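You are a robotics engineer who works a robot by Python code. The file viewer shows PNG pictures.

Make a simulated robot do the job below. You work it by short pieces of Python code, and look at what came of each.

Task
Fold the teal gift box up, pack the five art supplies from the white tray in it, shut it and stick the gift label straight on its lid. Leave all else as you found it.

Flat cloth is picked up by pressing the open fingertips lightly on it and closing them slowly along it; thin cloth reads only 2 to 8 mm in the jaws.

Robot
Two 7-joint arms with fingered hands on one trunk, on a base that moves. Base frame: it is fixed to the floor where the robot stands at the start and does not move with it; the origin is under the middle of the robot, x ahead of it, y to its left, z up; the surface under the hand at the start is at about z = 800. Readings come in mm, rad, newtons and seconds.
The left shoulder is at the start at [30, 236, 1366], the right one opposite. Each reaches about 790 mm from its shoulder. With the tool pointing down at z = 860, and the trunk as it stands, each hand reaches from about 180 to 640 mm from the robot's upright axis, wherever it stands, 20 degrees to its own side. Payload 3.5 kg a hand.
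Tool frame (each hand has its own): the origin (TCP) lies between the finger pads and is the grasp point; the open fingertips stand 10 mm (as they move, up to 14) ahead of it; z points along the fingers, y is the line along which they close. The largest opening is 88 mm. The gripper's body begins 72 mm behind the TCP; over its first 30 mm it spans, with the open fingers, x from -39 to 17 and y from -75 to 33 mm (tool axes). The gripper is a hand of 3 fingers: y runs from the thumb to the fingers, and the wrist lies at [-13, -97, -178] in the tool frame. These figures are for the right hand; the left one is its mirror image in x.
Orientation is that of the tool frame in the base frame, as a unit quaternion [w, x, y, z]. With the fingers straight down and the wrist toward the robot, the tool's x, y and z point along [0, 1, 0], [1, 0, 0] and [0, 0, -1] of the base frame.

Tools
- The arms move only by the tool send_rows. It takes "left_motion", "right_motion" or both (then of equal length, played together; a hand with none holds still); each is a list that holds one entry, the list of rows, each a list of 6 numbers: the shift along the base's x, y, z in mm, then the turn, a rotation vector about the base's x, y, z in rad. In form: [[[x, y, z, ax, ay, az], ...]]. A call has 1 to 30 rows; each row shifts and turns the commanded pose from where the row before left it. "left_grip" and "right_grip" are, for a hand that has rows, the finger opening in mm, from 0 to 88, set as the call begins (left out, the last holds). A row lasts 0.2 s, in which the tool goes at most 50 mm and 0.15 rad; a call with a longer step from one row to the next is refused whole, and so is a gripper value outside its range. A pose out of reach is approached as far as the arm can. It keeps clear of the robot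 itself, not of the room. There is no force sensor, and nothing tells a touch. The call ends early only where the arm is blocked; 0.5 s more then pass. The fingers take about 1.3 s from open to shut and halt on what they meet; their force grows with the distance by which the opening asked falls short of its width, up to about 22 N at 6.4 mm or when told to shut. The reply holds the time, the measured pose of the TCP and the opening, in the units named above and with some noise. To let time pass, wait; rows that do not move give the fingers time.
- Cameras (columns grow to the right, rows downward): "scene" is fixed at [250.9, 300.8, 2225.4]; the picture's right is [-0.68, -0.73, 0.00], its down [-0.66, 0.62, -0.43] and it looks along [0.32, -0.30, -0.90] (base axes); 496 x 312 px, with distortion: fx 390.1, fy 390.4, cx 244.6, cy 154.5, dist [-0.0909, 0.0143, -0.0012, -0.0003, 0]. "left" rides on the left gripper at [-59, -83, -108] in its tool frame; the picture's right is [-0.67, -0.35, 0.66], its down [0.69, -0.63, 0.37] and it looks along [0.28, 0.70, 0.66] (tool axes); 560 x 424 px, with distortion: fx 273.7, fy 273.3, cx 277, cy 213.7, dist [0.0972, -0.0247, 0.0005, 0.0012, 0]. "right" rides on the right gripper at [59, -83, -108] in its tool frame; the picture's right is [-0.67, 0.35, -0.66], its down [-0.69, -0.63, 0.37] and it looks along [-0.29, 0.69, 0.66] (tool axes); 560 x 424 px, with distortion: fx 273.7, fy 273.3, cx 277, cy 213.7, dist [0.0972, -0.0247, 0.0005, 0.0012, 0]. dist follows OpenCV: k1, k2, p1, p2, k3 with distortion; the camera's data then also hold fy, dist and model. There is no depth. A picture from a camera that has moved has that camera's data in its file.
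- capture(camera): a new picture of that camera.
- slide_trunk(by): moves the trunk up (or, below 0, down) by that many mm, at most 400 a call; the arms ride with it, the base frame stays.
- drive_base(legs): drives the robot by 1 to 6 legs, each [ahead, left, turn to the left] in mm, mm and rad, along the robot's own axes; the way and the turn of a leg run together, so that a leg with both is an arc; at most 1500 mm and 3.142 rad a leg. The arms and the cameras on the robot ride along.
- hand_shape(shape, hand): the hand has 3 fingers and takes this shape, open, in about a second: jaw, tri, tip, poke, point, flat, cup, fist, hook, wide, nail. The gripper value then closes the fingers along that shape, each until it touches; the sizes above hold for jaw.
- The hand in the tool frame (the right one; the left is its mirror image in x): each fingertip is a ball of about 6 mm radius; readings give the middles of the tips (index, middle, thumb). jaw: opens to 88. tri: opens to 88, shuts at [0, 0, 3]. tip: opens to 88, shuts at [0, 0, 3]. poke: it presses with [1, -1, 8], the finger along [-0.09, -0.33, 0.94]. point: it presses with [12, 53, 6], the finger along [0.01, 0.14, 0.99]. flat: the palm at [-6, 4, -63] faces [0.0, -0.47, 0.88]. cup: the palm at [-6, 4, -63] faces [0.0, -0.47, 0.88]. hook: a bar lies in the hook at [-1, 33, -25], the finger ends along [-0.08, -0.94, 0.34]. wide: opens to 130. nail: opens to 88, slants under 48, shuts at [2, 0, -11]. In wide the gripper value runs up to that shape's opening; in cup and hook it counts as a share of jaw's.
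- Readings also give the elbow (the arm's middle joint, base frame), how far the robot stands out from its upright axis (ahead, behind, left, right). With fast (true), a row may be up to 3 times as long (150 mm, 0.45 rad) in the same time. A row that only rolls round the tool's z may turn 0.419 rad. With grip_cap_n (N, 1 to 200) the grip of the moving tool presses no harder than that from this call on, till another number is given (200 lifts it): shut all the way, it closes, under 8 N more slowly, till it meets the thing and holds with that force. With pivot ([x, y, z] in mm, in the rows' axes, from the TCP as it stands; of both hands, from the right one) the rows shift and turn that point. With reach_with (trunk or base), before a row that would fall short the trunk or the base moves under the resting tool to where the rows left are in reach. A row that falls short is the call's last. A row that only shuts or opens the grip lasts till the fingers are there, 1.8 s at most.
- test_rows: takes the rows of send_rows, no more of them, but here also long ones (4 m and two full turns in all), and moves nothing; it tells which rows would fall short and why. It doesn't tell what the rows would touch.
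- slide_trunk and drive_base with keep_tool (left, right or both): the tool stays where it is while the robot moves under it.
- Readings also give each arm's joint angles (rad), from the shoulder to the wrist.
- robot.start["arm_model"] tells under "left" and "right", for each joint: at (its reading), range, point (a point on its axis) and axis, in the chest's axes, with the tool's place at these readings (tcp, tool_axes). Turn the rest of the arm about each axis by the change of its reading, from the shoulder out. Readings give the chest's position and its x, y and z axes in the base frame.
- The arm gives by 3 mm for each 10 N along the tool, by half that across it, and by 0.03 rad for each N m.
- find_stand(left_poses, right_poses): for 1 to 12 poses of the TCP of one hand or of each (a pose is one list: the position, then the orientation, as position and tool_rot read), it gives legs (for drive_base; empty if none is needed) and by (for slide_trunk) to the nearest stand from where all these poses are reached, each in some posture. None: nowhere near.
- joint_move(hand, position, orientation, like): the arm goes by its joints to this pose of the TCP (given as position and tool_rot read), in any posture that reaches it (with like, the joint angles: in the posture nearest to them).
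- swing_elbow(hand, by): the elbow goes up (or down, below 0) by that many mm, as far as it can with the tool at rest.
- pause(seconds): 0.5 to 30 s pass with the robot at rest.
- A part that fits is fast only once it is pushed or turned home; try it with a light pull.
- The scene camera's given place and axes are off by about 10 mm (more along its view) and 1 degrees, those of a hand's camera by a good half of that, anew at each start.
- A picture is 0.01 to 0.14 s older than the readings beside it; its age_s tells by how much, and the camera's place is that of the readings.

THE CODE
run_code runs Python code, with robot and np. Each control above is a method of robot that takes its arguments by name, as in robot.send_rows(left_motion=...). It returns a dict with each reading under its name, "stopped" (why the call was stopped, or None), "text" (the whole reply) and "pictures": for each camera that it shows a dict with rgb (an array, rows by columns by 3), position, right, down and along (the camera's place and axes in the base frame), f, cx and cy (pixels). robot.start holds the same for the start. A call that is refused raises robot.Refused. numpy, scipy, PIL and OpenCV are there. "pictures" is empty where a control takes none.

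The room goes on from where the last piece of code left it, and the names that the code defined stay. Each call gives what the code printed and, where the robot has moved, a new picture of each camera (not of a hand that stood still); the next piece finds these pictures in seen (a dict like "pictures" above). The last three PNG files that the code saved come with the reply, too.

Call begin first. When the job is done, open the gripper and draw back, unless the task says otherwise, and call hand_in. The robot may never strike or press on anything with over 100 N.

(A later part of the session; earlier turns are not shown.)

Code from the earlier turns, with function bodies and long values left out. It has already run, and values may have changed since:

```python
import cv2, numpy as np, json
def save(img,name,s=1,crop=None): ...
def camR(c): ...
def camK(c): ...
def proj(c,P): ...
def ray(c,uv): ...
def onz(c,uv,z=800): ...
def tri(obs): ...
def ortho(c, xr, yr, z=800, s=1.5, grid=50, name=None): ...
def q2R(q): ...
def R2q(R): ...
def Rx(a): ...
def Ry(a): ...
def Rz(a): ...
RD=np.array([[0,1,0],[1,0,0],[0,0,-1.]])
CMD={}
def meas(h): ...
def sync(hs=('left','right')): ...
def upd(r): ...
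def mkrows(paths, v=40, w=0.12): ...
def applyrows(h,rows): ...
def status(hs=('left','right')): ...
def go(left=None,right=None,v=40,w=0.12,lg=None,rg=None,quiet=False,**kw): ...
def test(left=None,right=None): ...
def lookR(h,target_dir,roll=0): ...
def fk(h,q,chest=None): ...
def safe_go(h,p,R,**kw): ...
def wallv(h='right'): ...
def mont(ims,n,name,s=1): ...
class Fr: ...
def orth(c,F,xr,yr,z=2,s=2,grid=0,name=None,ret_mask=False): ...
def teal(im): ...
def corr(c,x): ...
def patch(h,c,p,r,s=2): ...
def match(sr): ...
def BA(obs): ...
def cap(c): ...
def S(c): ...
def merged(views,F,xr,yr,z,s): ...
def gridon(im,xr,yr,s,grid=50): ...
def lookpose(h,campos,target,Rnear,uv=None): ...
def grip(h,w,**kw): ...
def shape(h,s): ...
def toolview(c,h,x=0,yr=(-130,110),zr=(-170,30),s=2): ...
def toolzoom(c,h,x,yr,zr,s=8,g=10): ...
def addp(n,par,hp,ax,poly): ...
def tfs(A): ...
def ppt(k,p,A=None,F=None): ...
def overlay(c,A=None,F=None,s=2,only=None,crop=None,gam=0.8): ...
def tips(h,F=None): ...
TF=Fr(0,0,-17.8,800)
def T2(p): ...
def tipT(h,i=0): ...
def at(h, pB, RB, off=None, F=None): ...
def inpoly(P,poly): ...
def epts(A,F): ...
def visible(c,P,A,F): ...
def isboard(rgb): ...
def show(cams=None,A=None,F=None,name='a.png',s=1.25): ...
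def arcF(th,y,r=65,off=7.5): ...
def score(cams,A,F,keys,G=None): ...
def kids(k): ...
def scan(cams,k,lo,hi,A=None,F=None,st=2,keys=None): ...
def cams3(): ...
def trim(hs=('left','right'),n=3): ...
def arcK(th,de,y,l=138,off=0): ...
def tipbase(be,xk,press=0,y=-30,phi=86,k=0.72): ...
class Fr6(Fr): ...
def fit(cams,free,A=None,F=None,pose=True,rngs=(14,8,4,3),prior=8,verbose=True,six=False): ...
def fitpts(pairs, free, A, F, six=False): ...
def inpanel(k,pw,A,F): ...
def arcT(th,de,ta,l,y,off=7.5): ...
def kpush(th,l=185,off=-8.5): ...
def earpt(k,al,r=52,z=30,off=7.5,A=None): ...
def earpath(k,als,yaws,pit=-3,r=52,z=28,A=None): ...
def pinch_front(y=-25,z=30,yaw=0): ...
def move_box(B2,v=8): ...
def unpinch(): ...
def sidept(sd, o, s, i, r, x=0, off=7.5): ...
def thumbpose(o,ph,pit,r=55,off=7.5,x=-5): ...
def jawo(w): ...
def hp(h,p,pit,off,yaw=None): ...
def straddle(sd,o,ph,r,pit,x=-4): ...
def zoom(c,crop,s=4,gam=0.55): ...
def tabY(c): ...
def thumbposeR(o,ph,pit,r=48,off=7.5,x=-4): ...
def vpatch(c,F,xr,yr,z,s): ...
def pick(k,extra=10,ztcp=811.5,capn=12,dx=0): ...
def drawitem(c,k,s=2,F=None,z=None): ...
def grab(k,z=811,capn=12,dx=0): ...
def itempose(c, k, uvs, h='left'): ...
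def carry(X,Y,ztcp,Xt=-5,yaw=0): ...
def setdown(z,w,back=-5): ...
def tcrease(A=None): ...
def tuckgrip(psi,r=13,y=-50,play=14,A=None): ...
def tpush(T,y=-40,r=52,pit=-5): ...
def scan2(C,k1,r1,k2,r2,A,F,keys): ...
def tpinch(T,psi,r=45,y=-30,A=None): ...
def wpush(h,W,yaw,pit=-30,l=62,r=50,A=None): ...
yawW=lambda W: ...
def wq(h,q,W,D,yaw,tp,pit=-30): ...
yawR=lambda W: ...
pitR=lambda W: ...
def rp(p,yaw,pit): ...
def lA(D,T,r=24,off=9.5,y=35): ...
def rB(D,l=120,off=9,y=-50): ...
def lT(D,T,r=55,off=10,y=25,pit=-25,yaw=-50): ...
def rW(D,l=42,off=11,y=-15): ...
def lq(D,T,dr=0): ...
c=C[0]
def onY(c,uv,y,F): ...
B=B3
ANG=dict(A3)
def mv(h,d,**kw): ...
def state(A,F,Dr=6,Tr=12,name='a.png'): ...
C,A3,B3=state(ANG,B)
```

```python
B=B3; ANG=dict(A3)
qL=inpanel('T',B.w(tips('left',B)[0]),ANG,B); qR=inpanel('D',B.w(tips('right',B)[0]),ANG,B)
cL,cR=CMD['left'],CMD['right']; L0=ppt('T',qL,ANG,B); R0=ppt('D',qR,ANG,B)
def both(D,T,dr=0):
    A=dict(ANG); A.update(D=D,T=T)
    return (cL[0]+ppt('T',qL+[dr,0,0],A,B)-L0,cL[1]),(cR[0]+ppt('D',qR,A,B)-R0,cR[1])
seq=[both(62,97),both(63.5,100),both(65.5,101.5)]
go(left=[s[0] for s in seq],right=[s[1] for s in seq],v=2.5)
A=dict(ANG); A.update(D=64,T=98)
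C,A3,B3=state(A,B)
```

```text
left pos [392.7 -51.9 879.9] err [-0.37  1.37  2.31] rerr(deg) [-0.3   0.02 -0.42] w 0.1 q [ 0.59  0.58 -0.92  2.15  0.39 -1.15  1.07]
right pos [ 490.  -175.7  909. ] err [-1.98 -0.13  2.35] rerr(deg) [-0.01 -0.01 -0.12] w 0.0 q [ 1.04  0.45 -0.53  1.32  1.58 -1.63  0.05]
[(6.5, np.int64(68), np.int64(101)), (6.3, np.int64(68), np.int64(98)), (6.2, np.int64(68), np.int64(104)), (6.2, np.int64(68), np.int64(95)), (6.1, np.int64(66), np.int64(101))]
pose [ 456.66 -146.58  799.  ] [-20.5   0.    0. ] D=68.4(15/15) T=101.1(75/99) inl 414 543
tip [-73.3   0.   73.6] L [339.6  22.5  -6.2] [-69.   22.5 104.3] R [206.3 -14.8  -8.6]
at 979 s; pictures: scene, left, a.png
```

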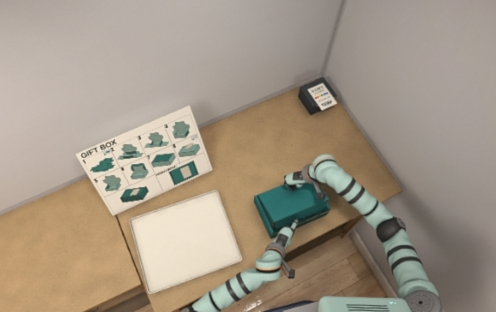

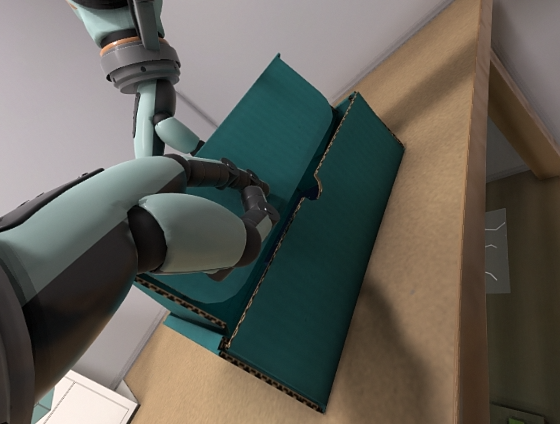

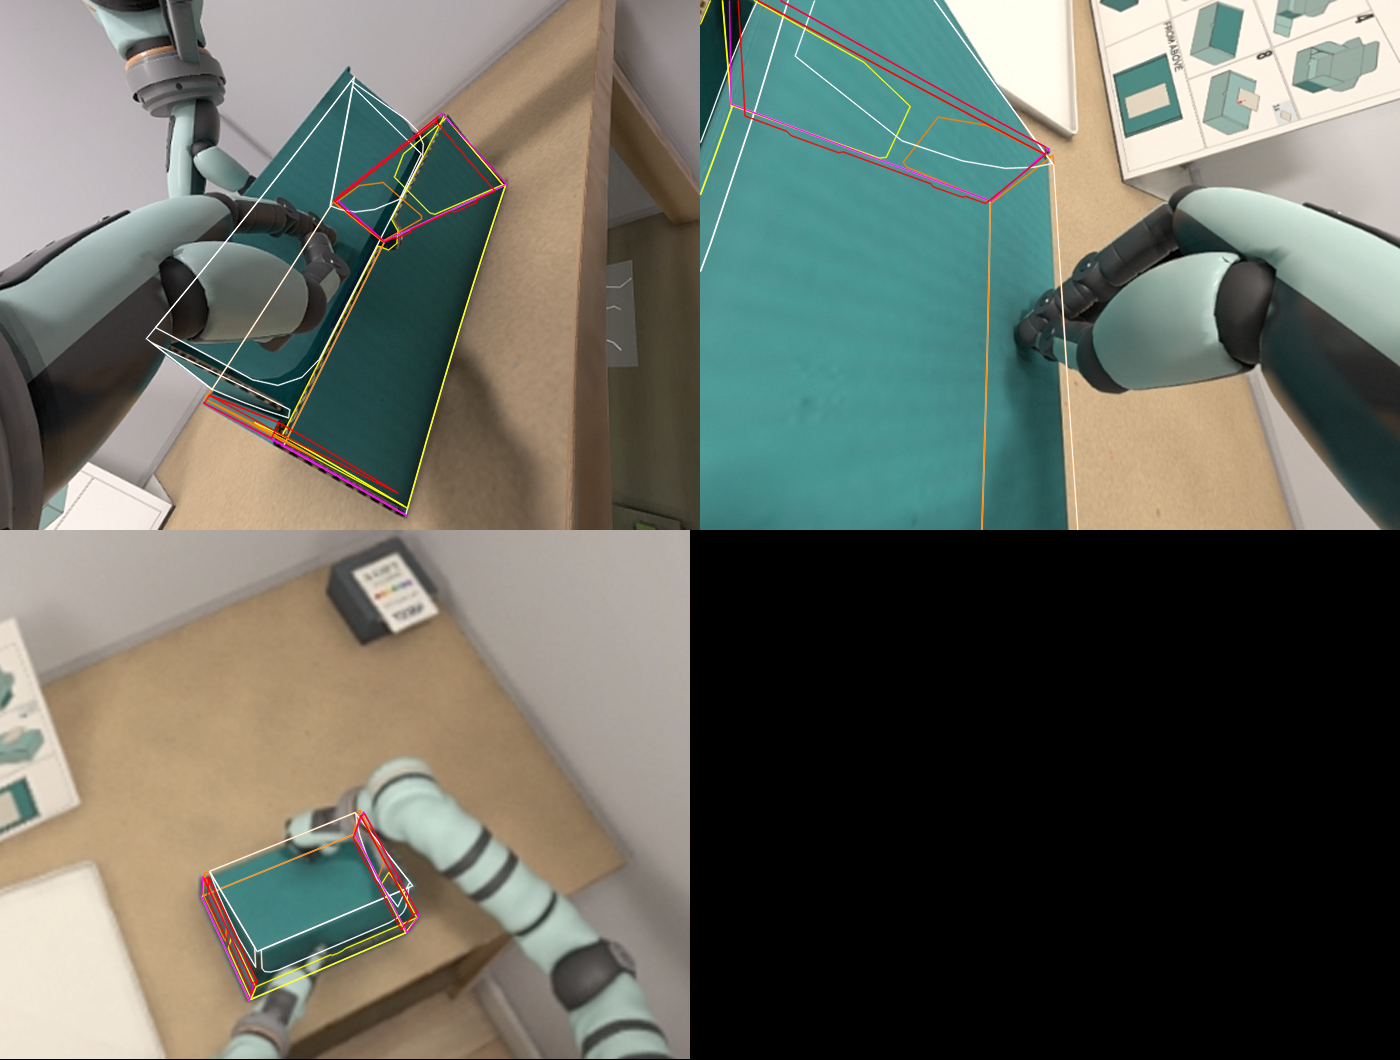

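```python
seq=[both(67.5,101),both(69.5,100),both(71.5,99,-1)]
go(left=[s[0] for s in seq],right=[s[1] for s in seq],v=2.5)
C=cams3(); print(tips('left',B)[0])
c=C[0]; mont([zoom(c,(120,200,340,424),3.5,0.6),zoom(c,(230,20,440,244),3.5,0.6)],2,'b.png')
A=dict(ANG); A.update(D=71.5,T=99); show(C,A,B)
```

```text
left pos [389.6 -52.5 863. ] err [-0.14 -0.47 -0.3 ] rerr(deg) [-0.12  0.1  -0.17] w 80.6 q [ 0.56  0.57 -0.94  2.13  0.34 -1.11  1.06]
right pos [ 486.8 -174.3  904.1] err [-2.49  0.27  2.36] rerr(deg) [ 0.1  -0.06  0.03] w 0.0 q [ 1.02  0.45 -0.54  1.33  1.57 -1.62  0.05]
[-72.22  25.72  86.31]
at 981 s; pictures: scene, right, left, b.png, a.png
```

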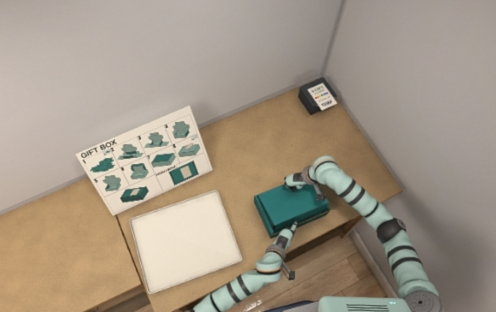

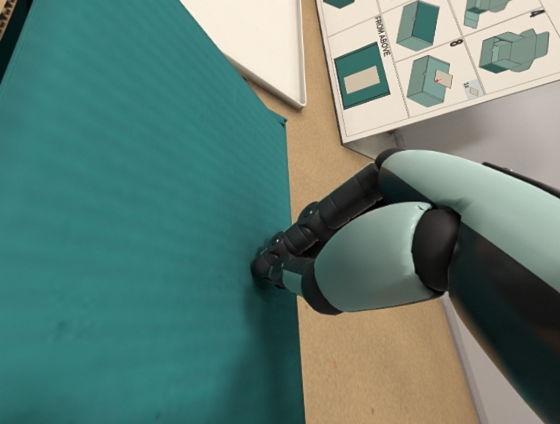

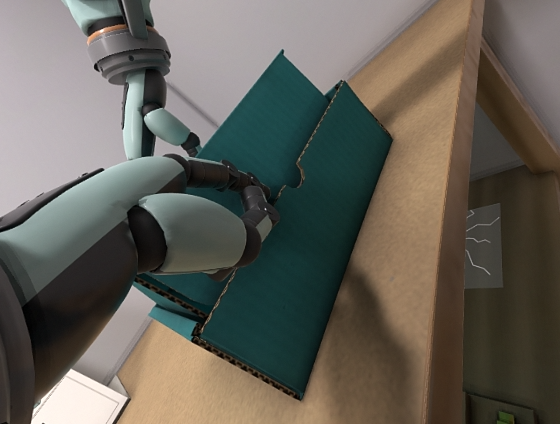

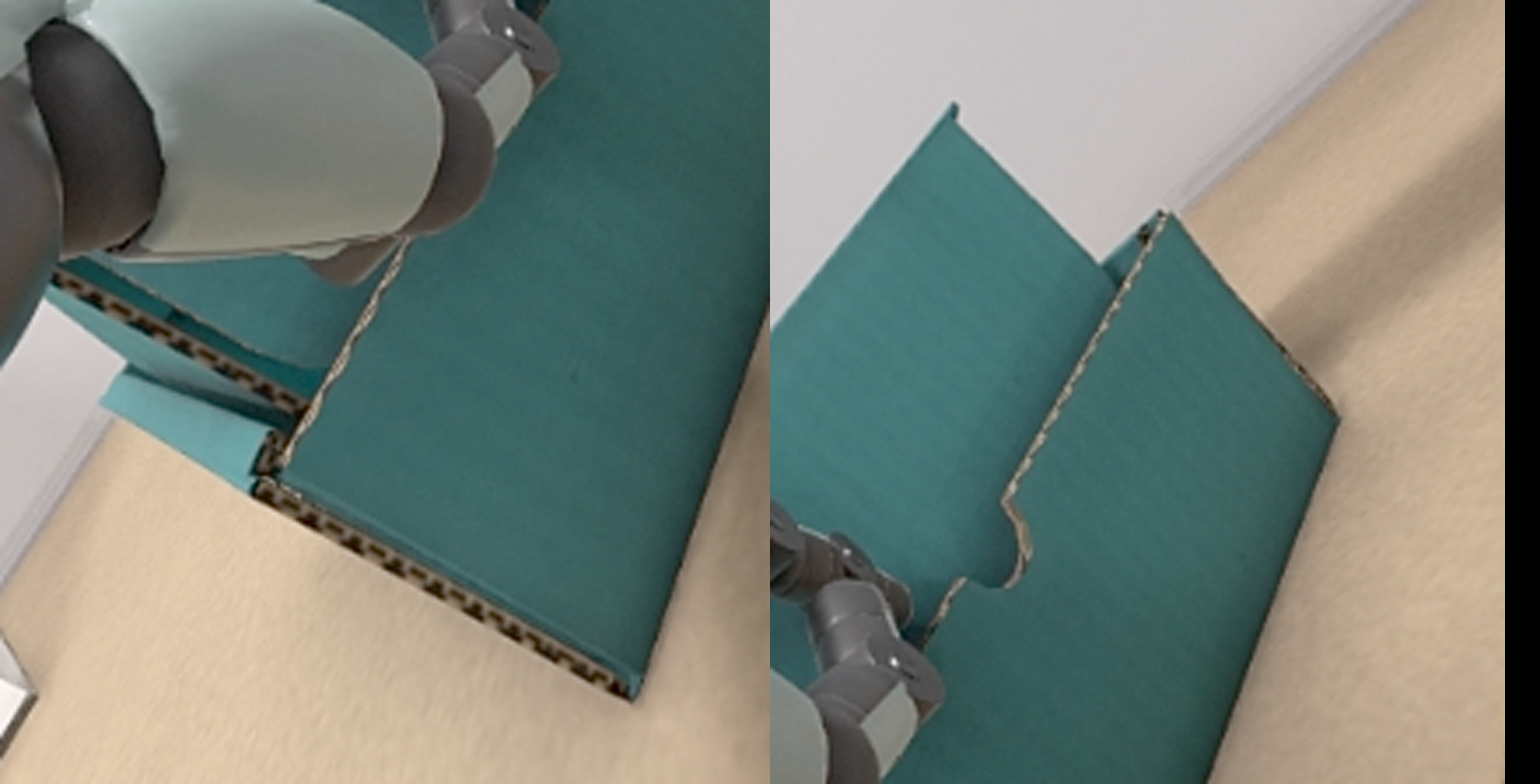

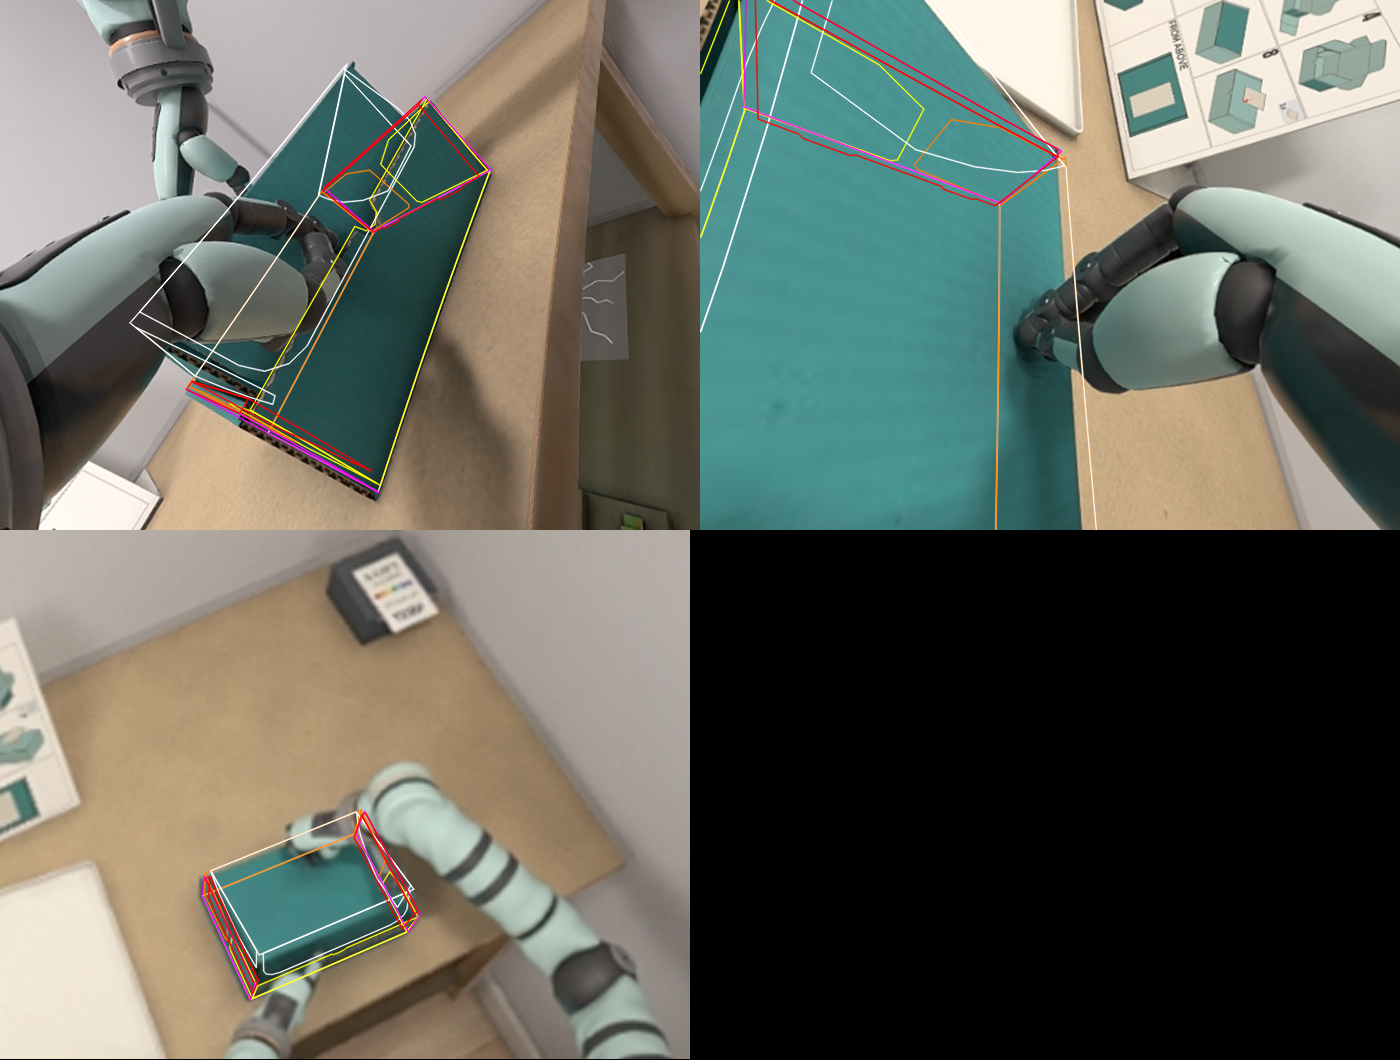

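```python
go(right=[both(74,99)[1],both(77.5,99)[1]],v=1.5)
mv('left',[-6,0,2],v=2); mv('left',[-25,0,10],v=6)
C=cams3(); A=dict(ANG); A.update(D=76,T=92); A=scan(C,'D',68,86,A,B); A3,B3=fit(C,['D','T','F'],A,B); show(C,A3,B3)
```

```text
right pos [ 486.5 -173.3  900.8] err [-0.59  0.45  4.23] rerr(deg) [ 0.1  -0.06 -0.12] w 0.0 q [ 1.01  0.45 -0.54  1.34  1.56 -1.62  0.05]
left pos [384.6 -50.  863.8] err [ 0.48 -0.07 -1.5 ] rerr(deg) [-0.09  0.09 -0.3 ] w 0.0 q [ 0.56  0.57 -0.94  2.15  0.34 -1.13  1.06]
left pos [361.7 -40.5 874.5] err [ 1.   0.7 -0.8] rerr(deg) [-0.02  0.2   0.16] w 80.7 q [ 0.52  0.55 -0.95  2.23  0.33 -1.23  1.08]
scan D [(68.0, np.float64(5.8)), (70.0, np.float64(5.6)), (72.0, np.float64(4.9)), (74.0, np.float64(3.8))]
pose [ 457.08 -146.82  799.  ] [-21.   0.   0.] D=68.8(8/17) T=91.2(58/65) F=88.4(73/99) inl 336 466
at 985 s; pictures: scene, right, left, a.png
```

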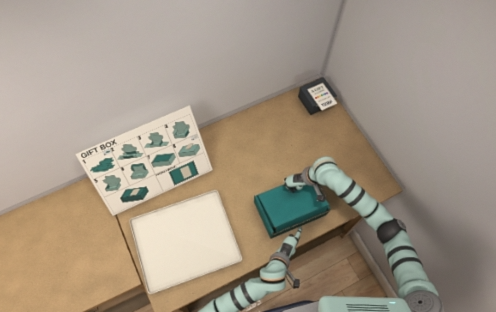

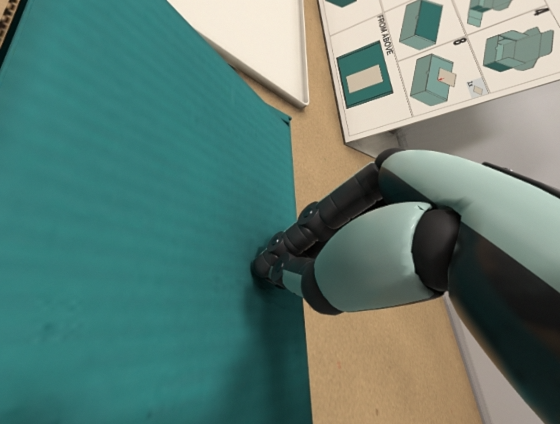

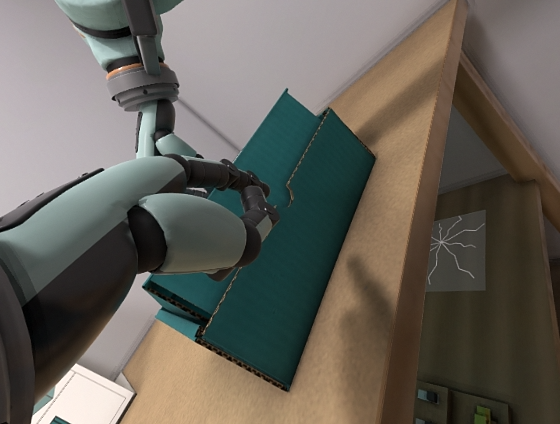

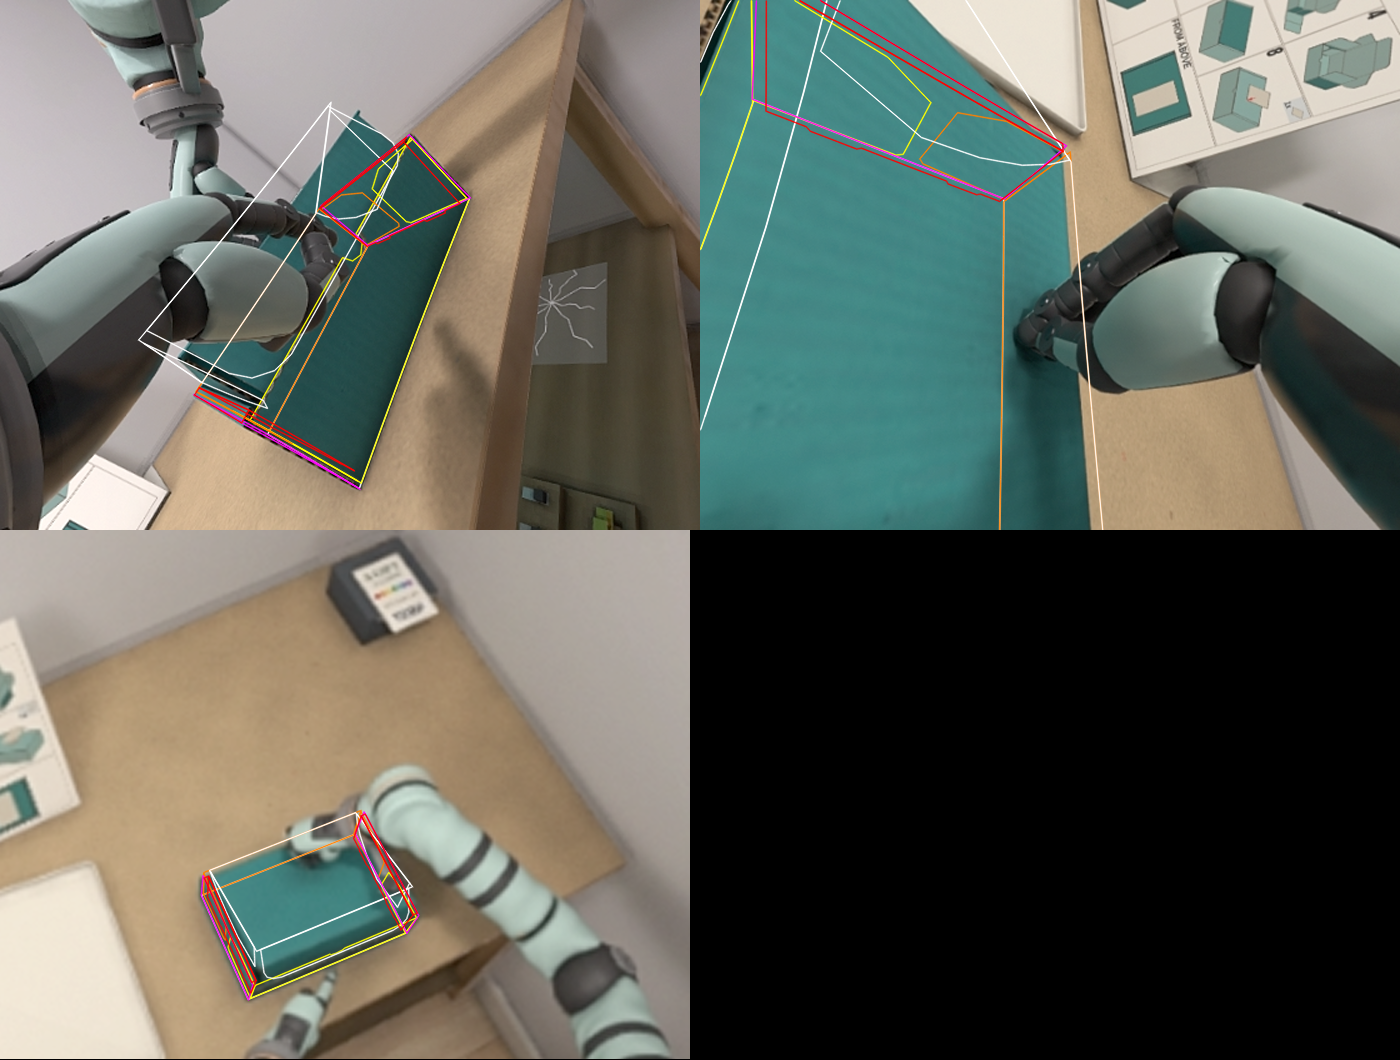

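```python
B=Fr(456.6,-147.2,-20.7,799); ANG.update(D=78,T=93)
RT=Rz(-50)@Ry(-12)@RD; tpL=tipT('left')
def lt(p): return at('left',p,RT,tpL)
path=[lt([-108,35,135]),lt([-90,40,155]),lt([-42,40,150]),lt([-41,40,126])]
t=test(left=path+[lt([-47,40,84])])['text']; print(t[:200])
if 'every row' in t:
    go(left=path,v=10)
    go(left=[at('left',arcT(ANG['K'],D,0,128,40,9),RT,tpL) for D in (78,82,86,89)],v=3)
C=cams3(); A=dict(ANG); A.update(D=89,T=91); show(C,A,B); print(tips('left',B)[0])
```

```text
every row is in reach
left fingertips at the last pose, as now bent (base frame): [[427.0, -93.0, 883.0], [423.0, -22.0, 918.0], [413.0, -64.0, 900.0]]
left pos [426.8 -41.4 913.6] err [ 0.28  0.23 -0.02] rerr(deg) [ 0.12  0.07 -0.09] w 80.7 q [ 0.76  0.61 -0.77  2.11  0.95 -1.44  0.95]
left pos [422.4 -39.8 884.4] err [0.35 0.14 1.1 ] rerr(deg) [-0.23  0.01 -0.08] w 80.7 q [ 0.7   0.6  -0.8   2.08  0.85 -1.35  0.91]
[-45.44  41.97  98.37]
at 992 s; pictures: scene, left, a.png
```

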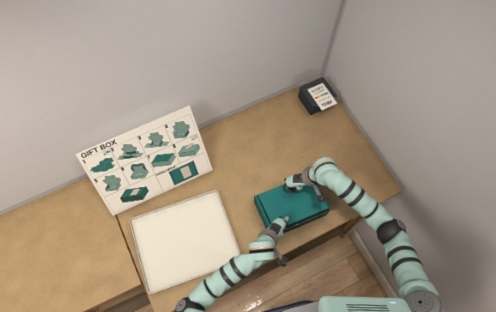

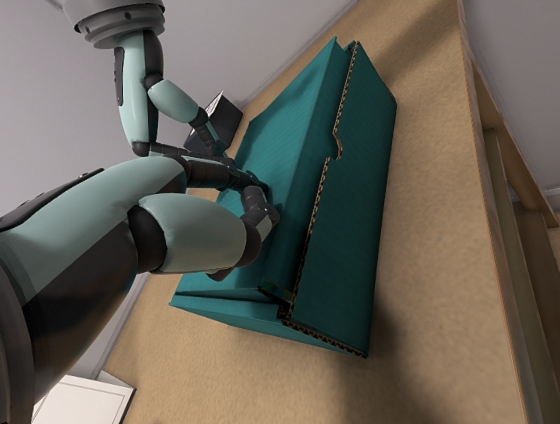

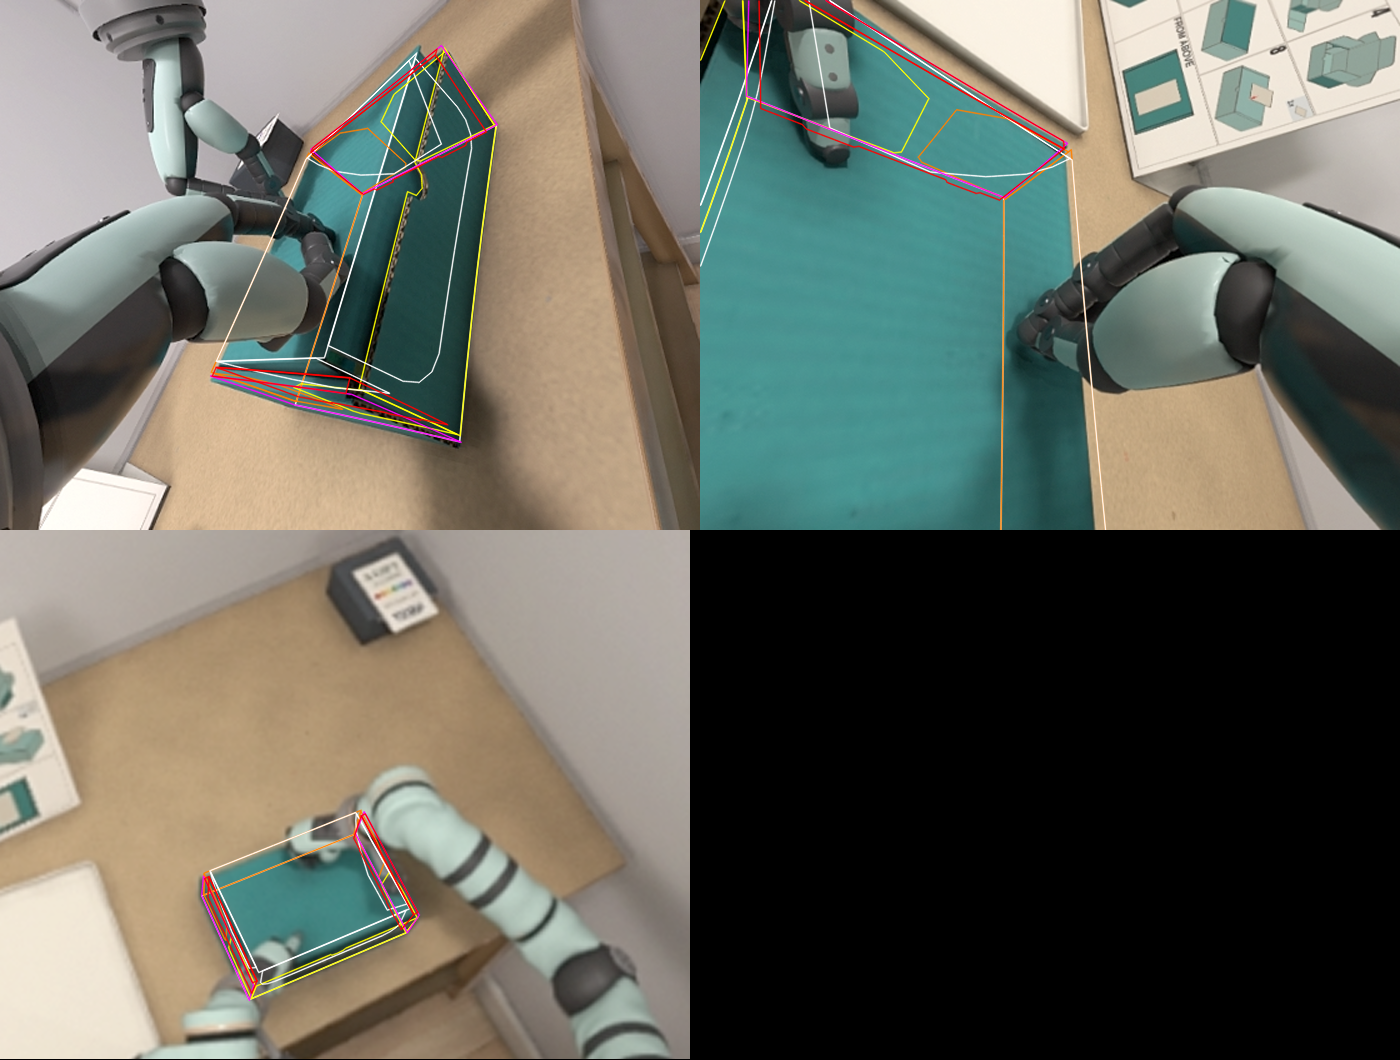

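```python
mv('right',[0,-10,40],v=10,quiet=True)
tgt=(B.w([-20,-150,135]),B.R@Rz(55)@Ry(-20)@RD)
print(test(right=tgt)['text'][:100]); go(right=tgt,v=20); print(wallv())
for i in range(5):
    mv('left',[-0.2,0,-3],v=1.5,quiet=True)
    e=meas('left')[0]-CMD['left'][0]; print(np.round(tips('left',B)[0],1),np.round(e,1))
    if e[2]>3.5: break
C=cams3(); A=dict(ANG); A.update(D=93,T=90); show(C,A,B)
```

```text
every row is in reach
right fingertips at the last pose, as now bent (base frame): [[379.0, -277.0, 
right pos [ 383.3 -281.1  935.7] err [-1.57 -0.65  1.7 ] rerr(deg) [-0.02  0.07 -0.24] w 0.0 q [ 0.58  0.69 -0.09  1.63  1.9  -1.51 -0.33]
[-281, -293, -276, -240]
[-46.3  40.   94.2] [ 0.2 -0.4  1.4]
[-46.   39.6  90.2] [-0.7 -1.2  0.7]
[-46.7  39.5  86.9] [-0.5 -1.3  1.3]
[-47.8  40.2  83.5] [-1.2 -0.7  0.8]
[-47.6  39.6  81.2] [-1.3 -1.1  0.3]
at 1000 s; pictures: scene, right, left, a.png
```

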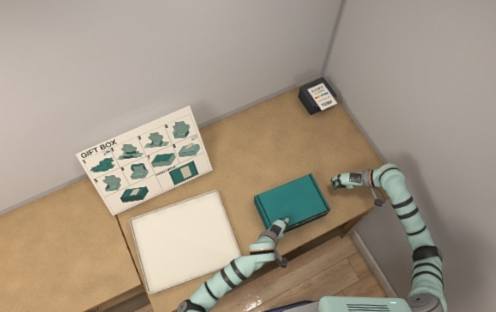

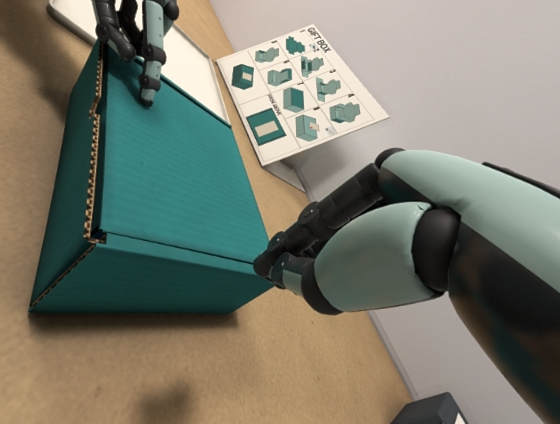

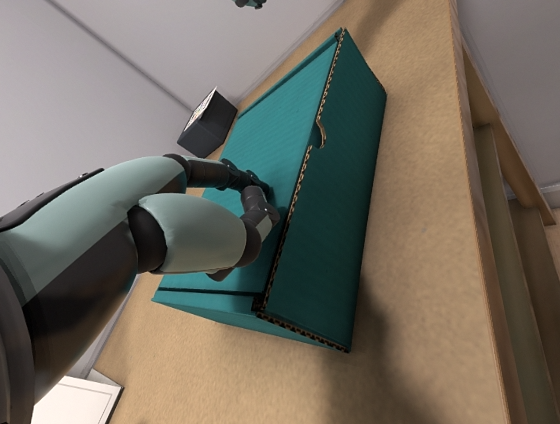

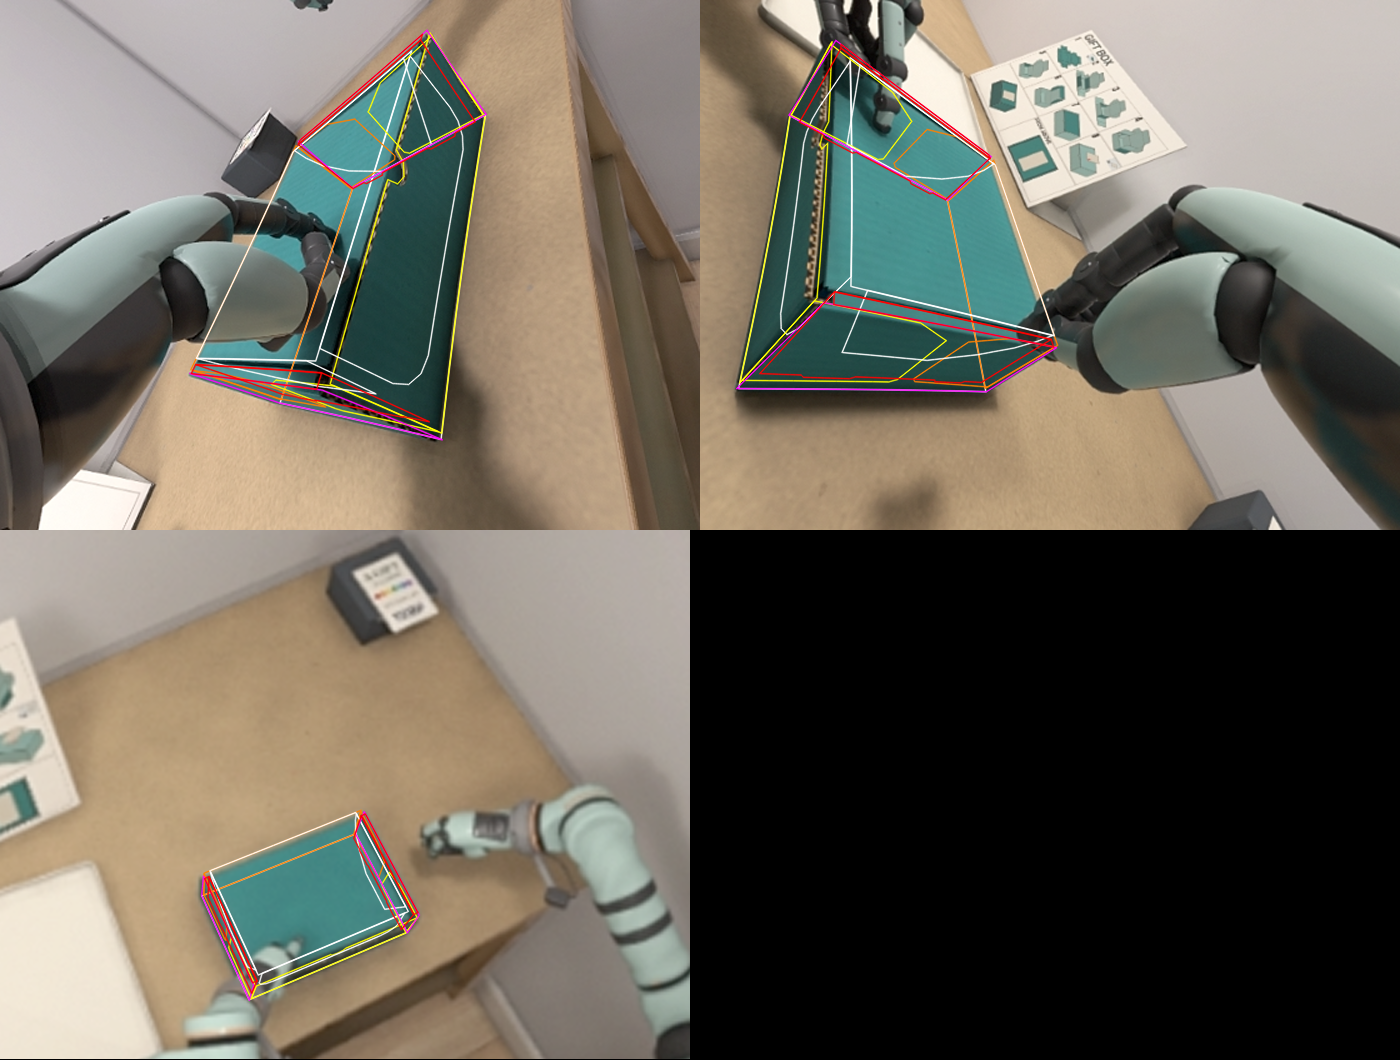

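```python
for i in range(4):
    mv('left',[0,0,-2],v=1.0,quiet=True)
    e=meas('left')[0]-CMD['left'][0]; print(np.round(tips('left',B)[0],1),np.round(e,1))
    if e[2]>2.3: break
robot.pause(seconds=2)
c0=cap('right')
mv('left',[0,0,14],v=2,quiet=True); mv('left',[-10,15,30],v=8,quiet=True)
robot.pause(seconds=3)
C=cams3()
mont([zoom(c0,(20,20,300,330),2.6,0.7),zoom(C[1],(20,20,300,330),2.6,0.7)],2,'b.png')
```

```text
[-48.6  40.4  79.2] [-1.6  0.2  0.6]
[-47.6  39.1  79.9] [-1.1 -1.3  3.3]
at 1010 s; pictures: scene, left, b.png
```

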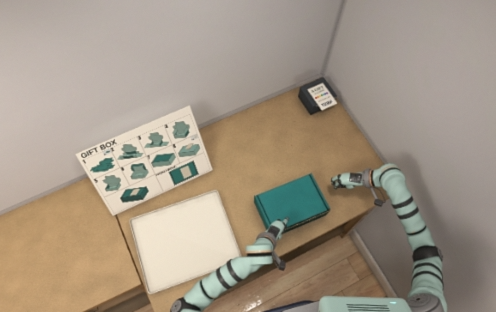

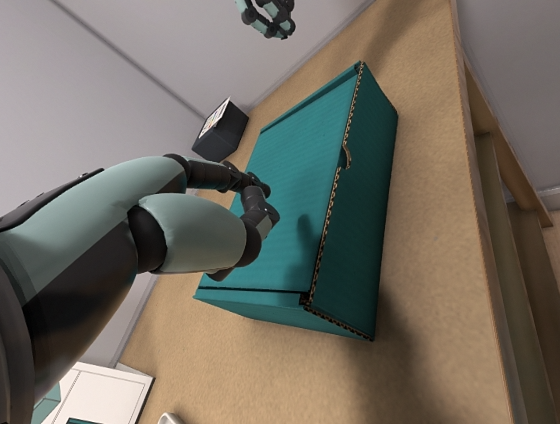

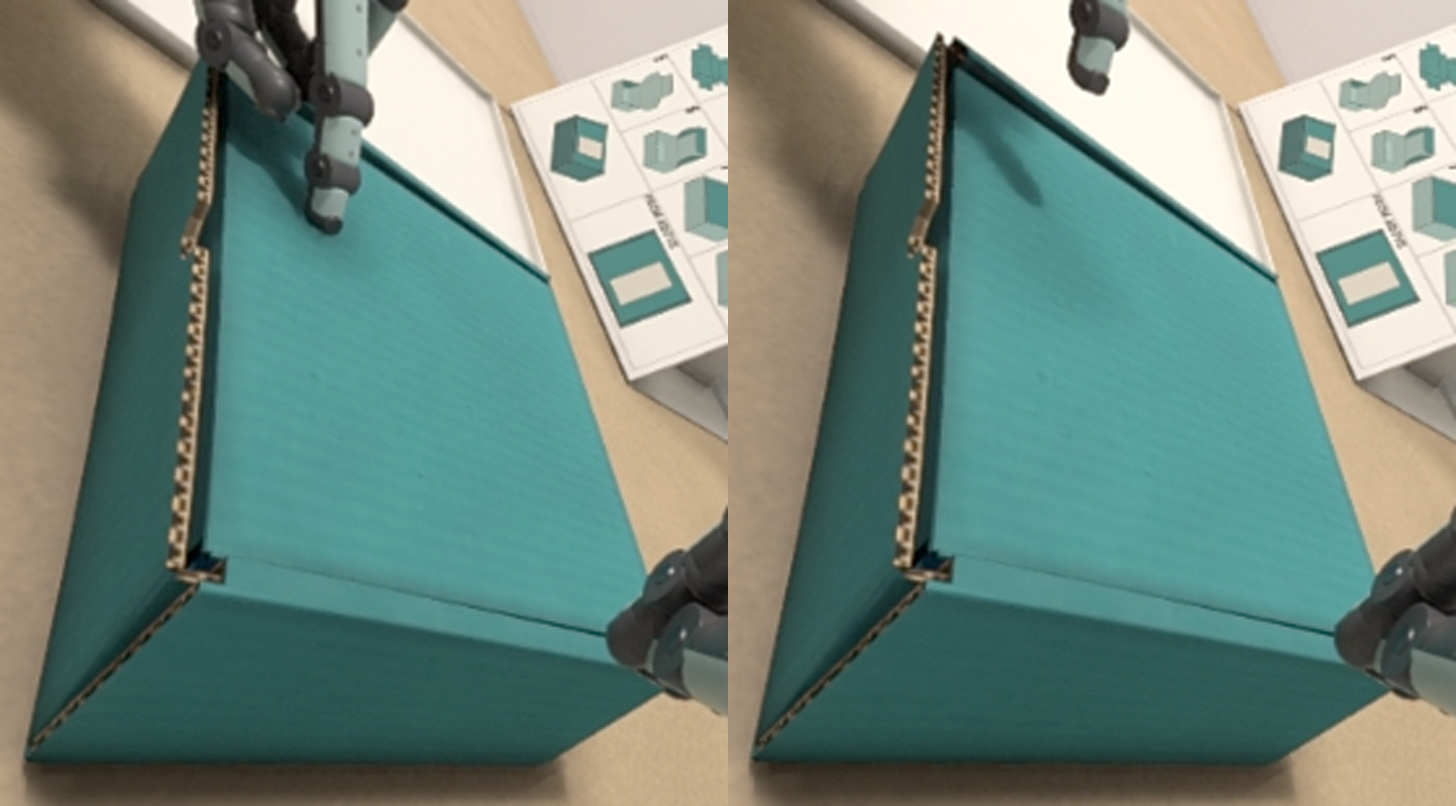

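```python
go(left=(TF.w([560,230,200]),TF.R@Rz(-40)@Ry(-15)@RD),v=25,w=0.1)
go(right=(TF.w([520,-170,200]),TF.R@Rz(20)@Ry(-25)@RD),v=25,w=0.1); print(wallv())
r=upd(robot.drive_base(legs=[[92,19,0]],keep_tool='both')); print(r['text'][-200:],TF.l([r['robot x, y, heading'][0],r['robot x, y, heading'][1],800]))
trim(); status(); print(wallv())
lp=lookpose('right',TF.w([560,-230,270]),TF.w([830,-340,70]),CMD['right'][1],uv=(170,250))
print(TF.l(lp[0]),test(right=lp)['text'][:300])
```

```text
left pos [ 603.1   48.1 1002.1] err [-0.4  0.3  2.1] rerr(deg) [-0.22  0.08  0.  ] w 0.3 q [ 0.82  0.96 -0.47  1.93  1.28 -1.27  0.75]
right pos [ 440.3 -320.6 1001.5] err [-2.84  0.22  1.5 ] rerr(deg) [ 0.18 -0.   -0.  ] w 0.0 q [ 0.67  0.65 -0.07  1.75  1.29 -1.28  0.24]
[-268, -270, -235, -218]
ing: [110.2, 137.0, -0.517]
stands out: [540.0, 264.0, 548.0, 509.0]
chest position: [119.7, 132.9, 1168.6]
chest axes: [[0.8634, -0.4904, -0.1184], [0.4939, 0.8695, 0.0001], [0.1029, -0.0586, 0.993]] [ 63.04 164.13   0.  ]
left pos [ 603.2   48.1 1001.9] err [0. 0. 0.] rerr(deg) [ 0. -0. -0.] w 0.3 q [ 0.69  1.06 -0.46  2.3   1.2  -1.39  1.05]
right pos [ 440.8 -320.5 1001.8] err [0. 0. 0.] rerr(deg) [0. 0. 0.] w 0.0 q [ 0.4   0.74  0.04  2.11  1.35 -1.35  0.37]
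[-291, -287, -236, -219]
[ 673.81 -305.09  231.91] every row is in reach
right fingertips at the last pose, as now bent (base frame): [[550.0, -493.0, 1027.0], [548.0, -506.0, 1033.0], [550.0, -499.0, 1032.0]]
at 1017 s; pictures: scene, right, left
```

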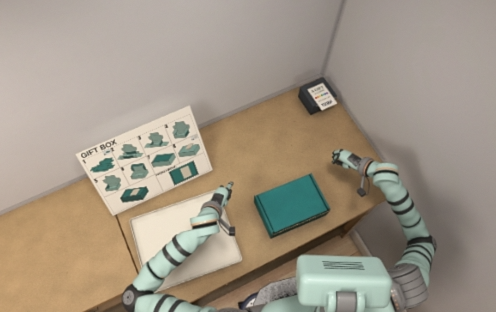

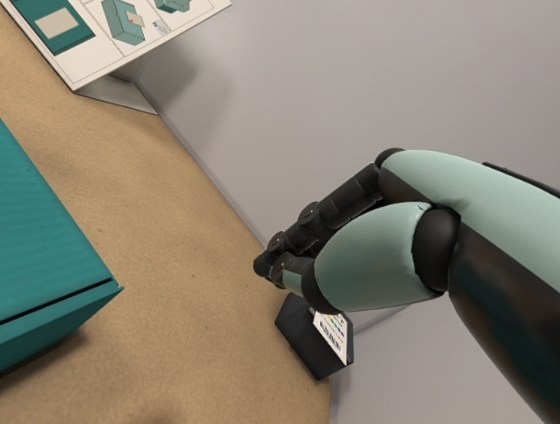

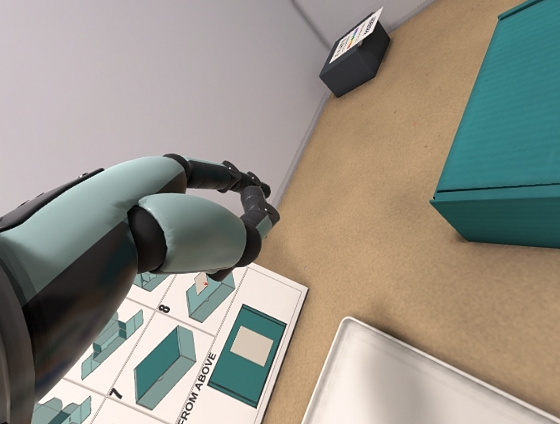

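```python
w=TF.l(lp[0]+lp[1]@np.array([-13,-97,-178])); print('wrist',w)
V0=cams3()
if w[1]>-350: go(right=lp,v=20,w=0.1); print(wallv())
ll=lookpose('left',TF.w([590,300,230]),TF.w([800,300,50]),CMD['left'][1],uv=(400,260))
t=test(left=ll)['text']; print(TF.l(ll[0]),t[:200])
if 'every row' in t and TF.l(ll[0])[0]<740: go(left=ll,v=20,w=0.1)
V1=cams3()
mont([zoom(V1[0],(200,60,560,424),2.4,0.9),zoom(V1[1],(60,140,300,380),3.6,0.7)],2,'b.png')
```

```text
wrist [ 510.93 -277.36  350.08]
right pos [ 550.6 -497.5 1028.3] err [ 2.31 -1.03 -3.61] rerr(deg) [-0.24  0.03 -0.1 ] w 0.0 q [ 0.85  0.68 -0.09  1.47  0.83 -1.22  0.25]
[-271, -285, -273, -282]
[733.27 321.85 182.54] every row is in reach
left fingertips at the last pose, as now bent (base frame): [[821.0, 36.0, 996.0], [776.0, 93.0, 1025.0], [793.0, 53.0, 1006.0]]
left pos [797.7  81.8 980.7] err [ 1.14 -0.49 -1.84] rerr(deg) [ 0.04 -0.06  0.12] w 0.3 q [ 0.76  0.98 -0.49  1.8   0.81 -1.18  0.75]
at 1022 s; pictures: scene, right, left, b.png
```

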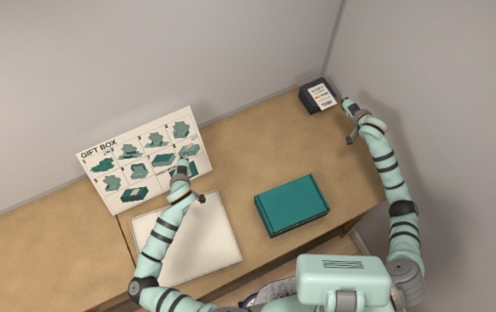

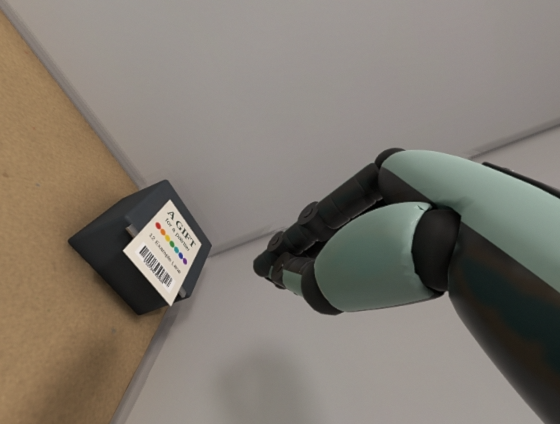

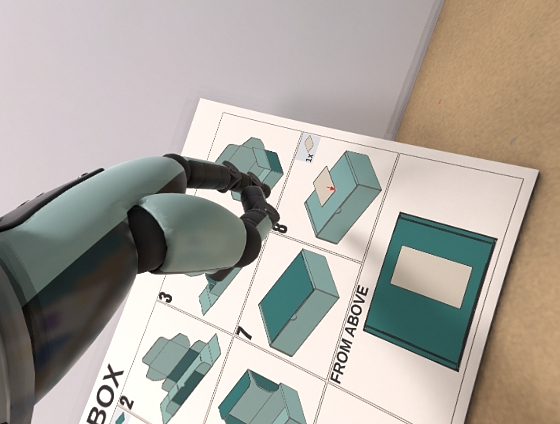

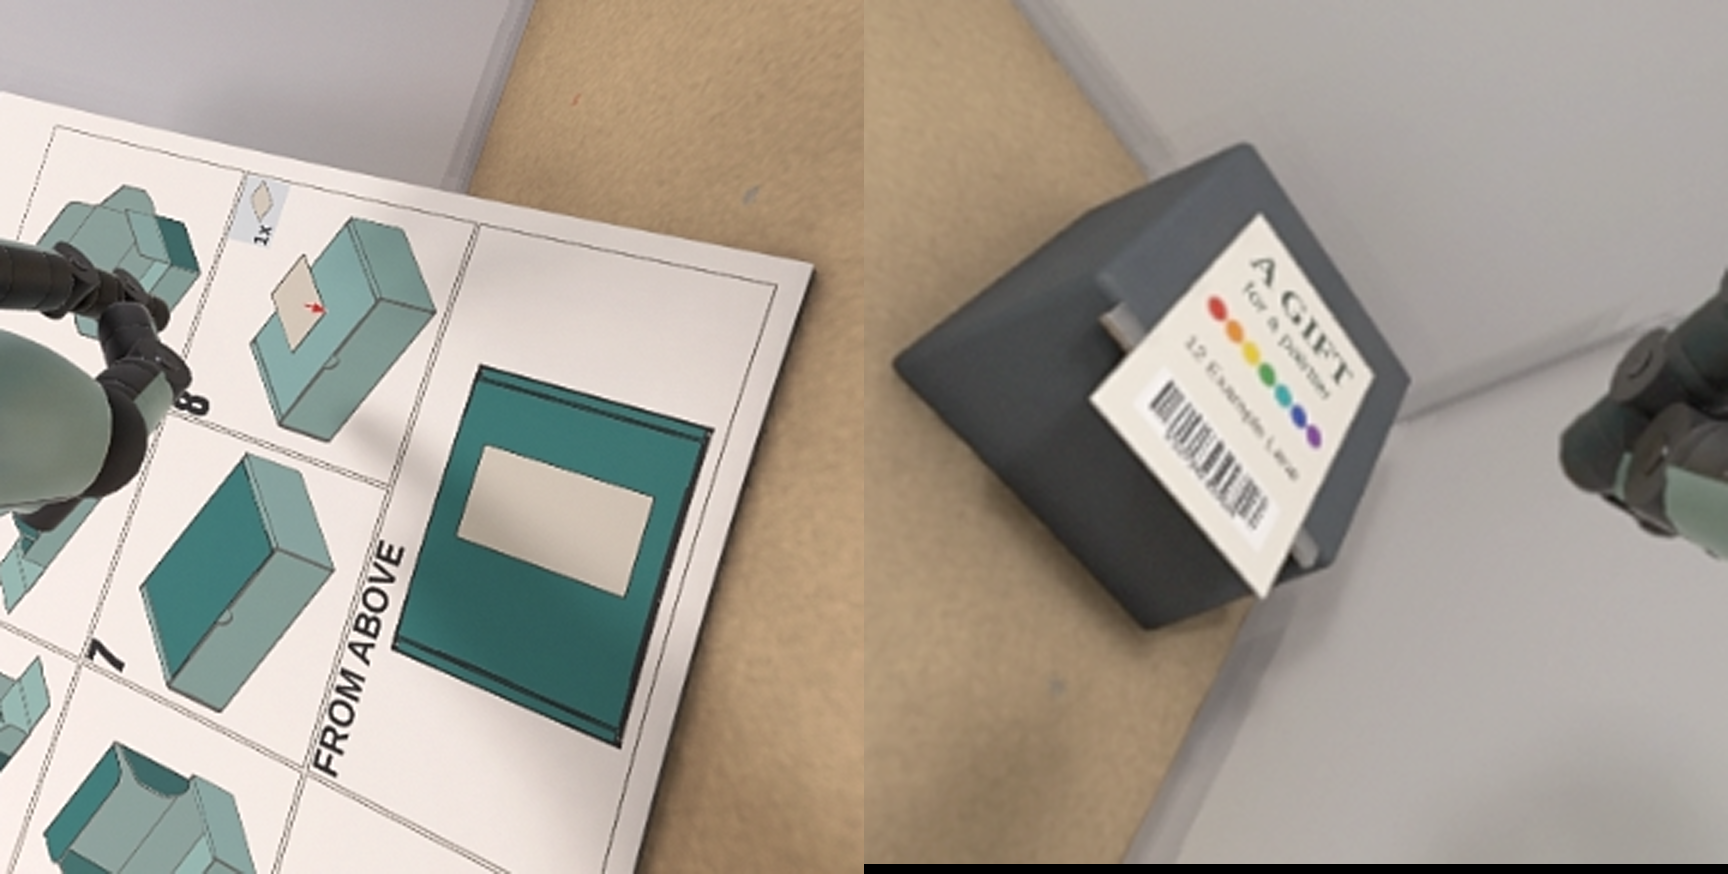

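```python
c=V1[0]
def und(c,uv):
    d=np.asarray(ray(c,uv)).reshape(-1)[-3:]; return np.array([d@c['right'],d@c['down']])/(d@c['along'])
z2=lambda x,y:(200+(x+.5)/2.4-.5,60+(y+.5)/2.4-.5)
box=[z2(392,649),z2(481,365),z2(713,430),z2(620,748)]  # back-left, back-right, front-right, front-left
lab=[z2(457,537),z2(484,446),z2(654,496),z2(626,597)]
H=cv2.getPerspectiveTransform(np.float32([und(c,u) for u in box]),np.float32([[78.5,117.5],[78.5,-117.5],[-78.5,-117.5],[-78.5,117.5]]))
L=cv2.perspectiveTransform(np.float32([[und(c,u) for u in lab]]),H)[0]; print(L,L.mean(0))
go(left=(TF.w([600,260,200]),TF.R@Rz(-40)@Ry(-15)@RD),v=25,w=0.1,quiet=True)
mont([zoom(V0[1],(290,280,380,390),7,0.8),zoom(V0[0],(310,0,400,110),7,0.8),zoom(V1[1],(110,190,220,315),6,0.8),zoom(V1[2],(295,70,345,120),14,0.8)],2,'b.png')
```

```text
[[ 57.37  18.39]
 [ 58.42 -56.16]
 [-56.89 -59.07]
 [-58.18  17.  ]] [  0.18 -19.96]
at 1024 s; pictures: scene, left, b.png
```

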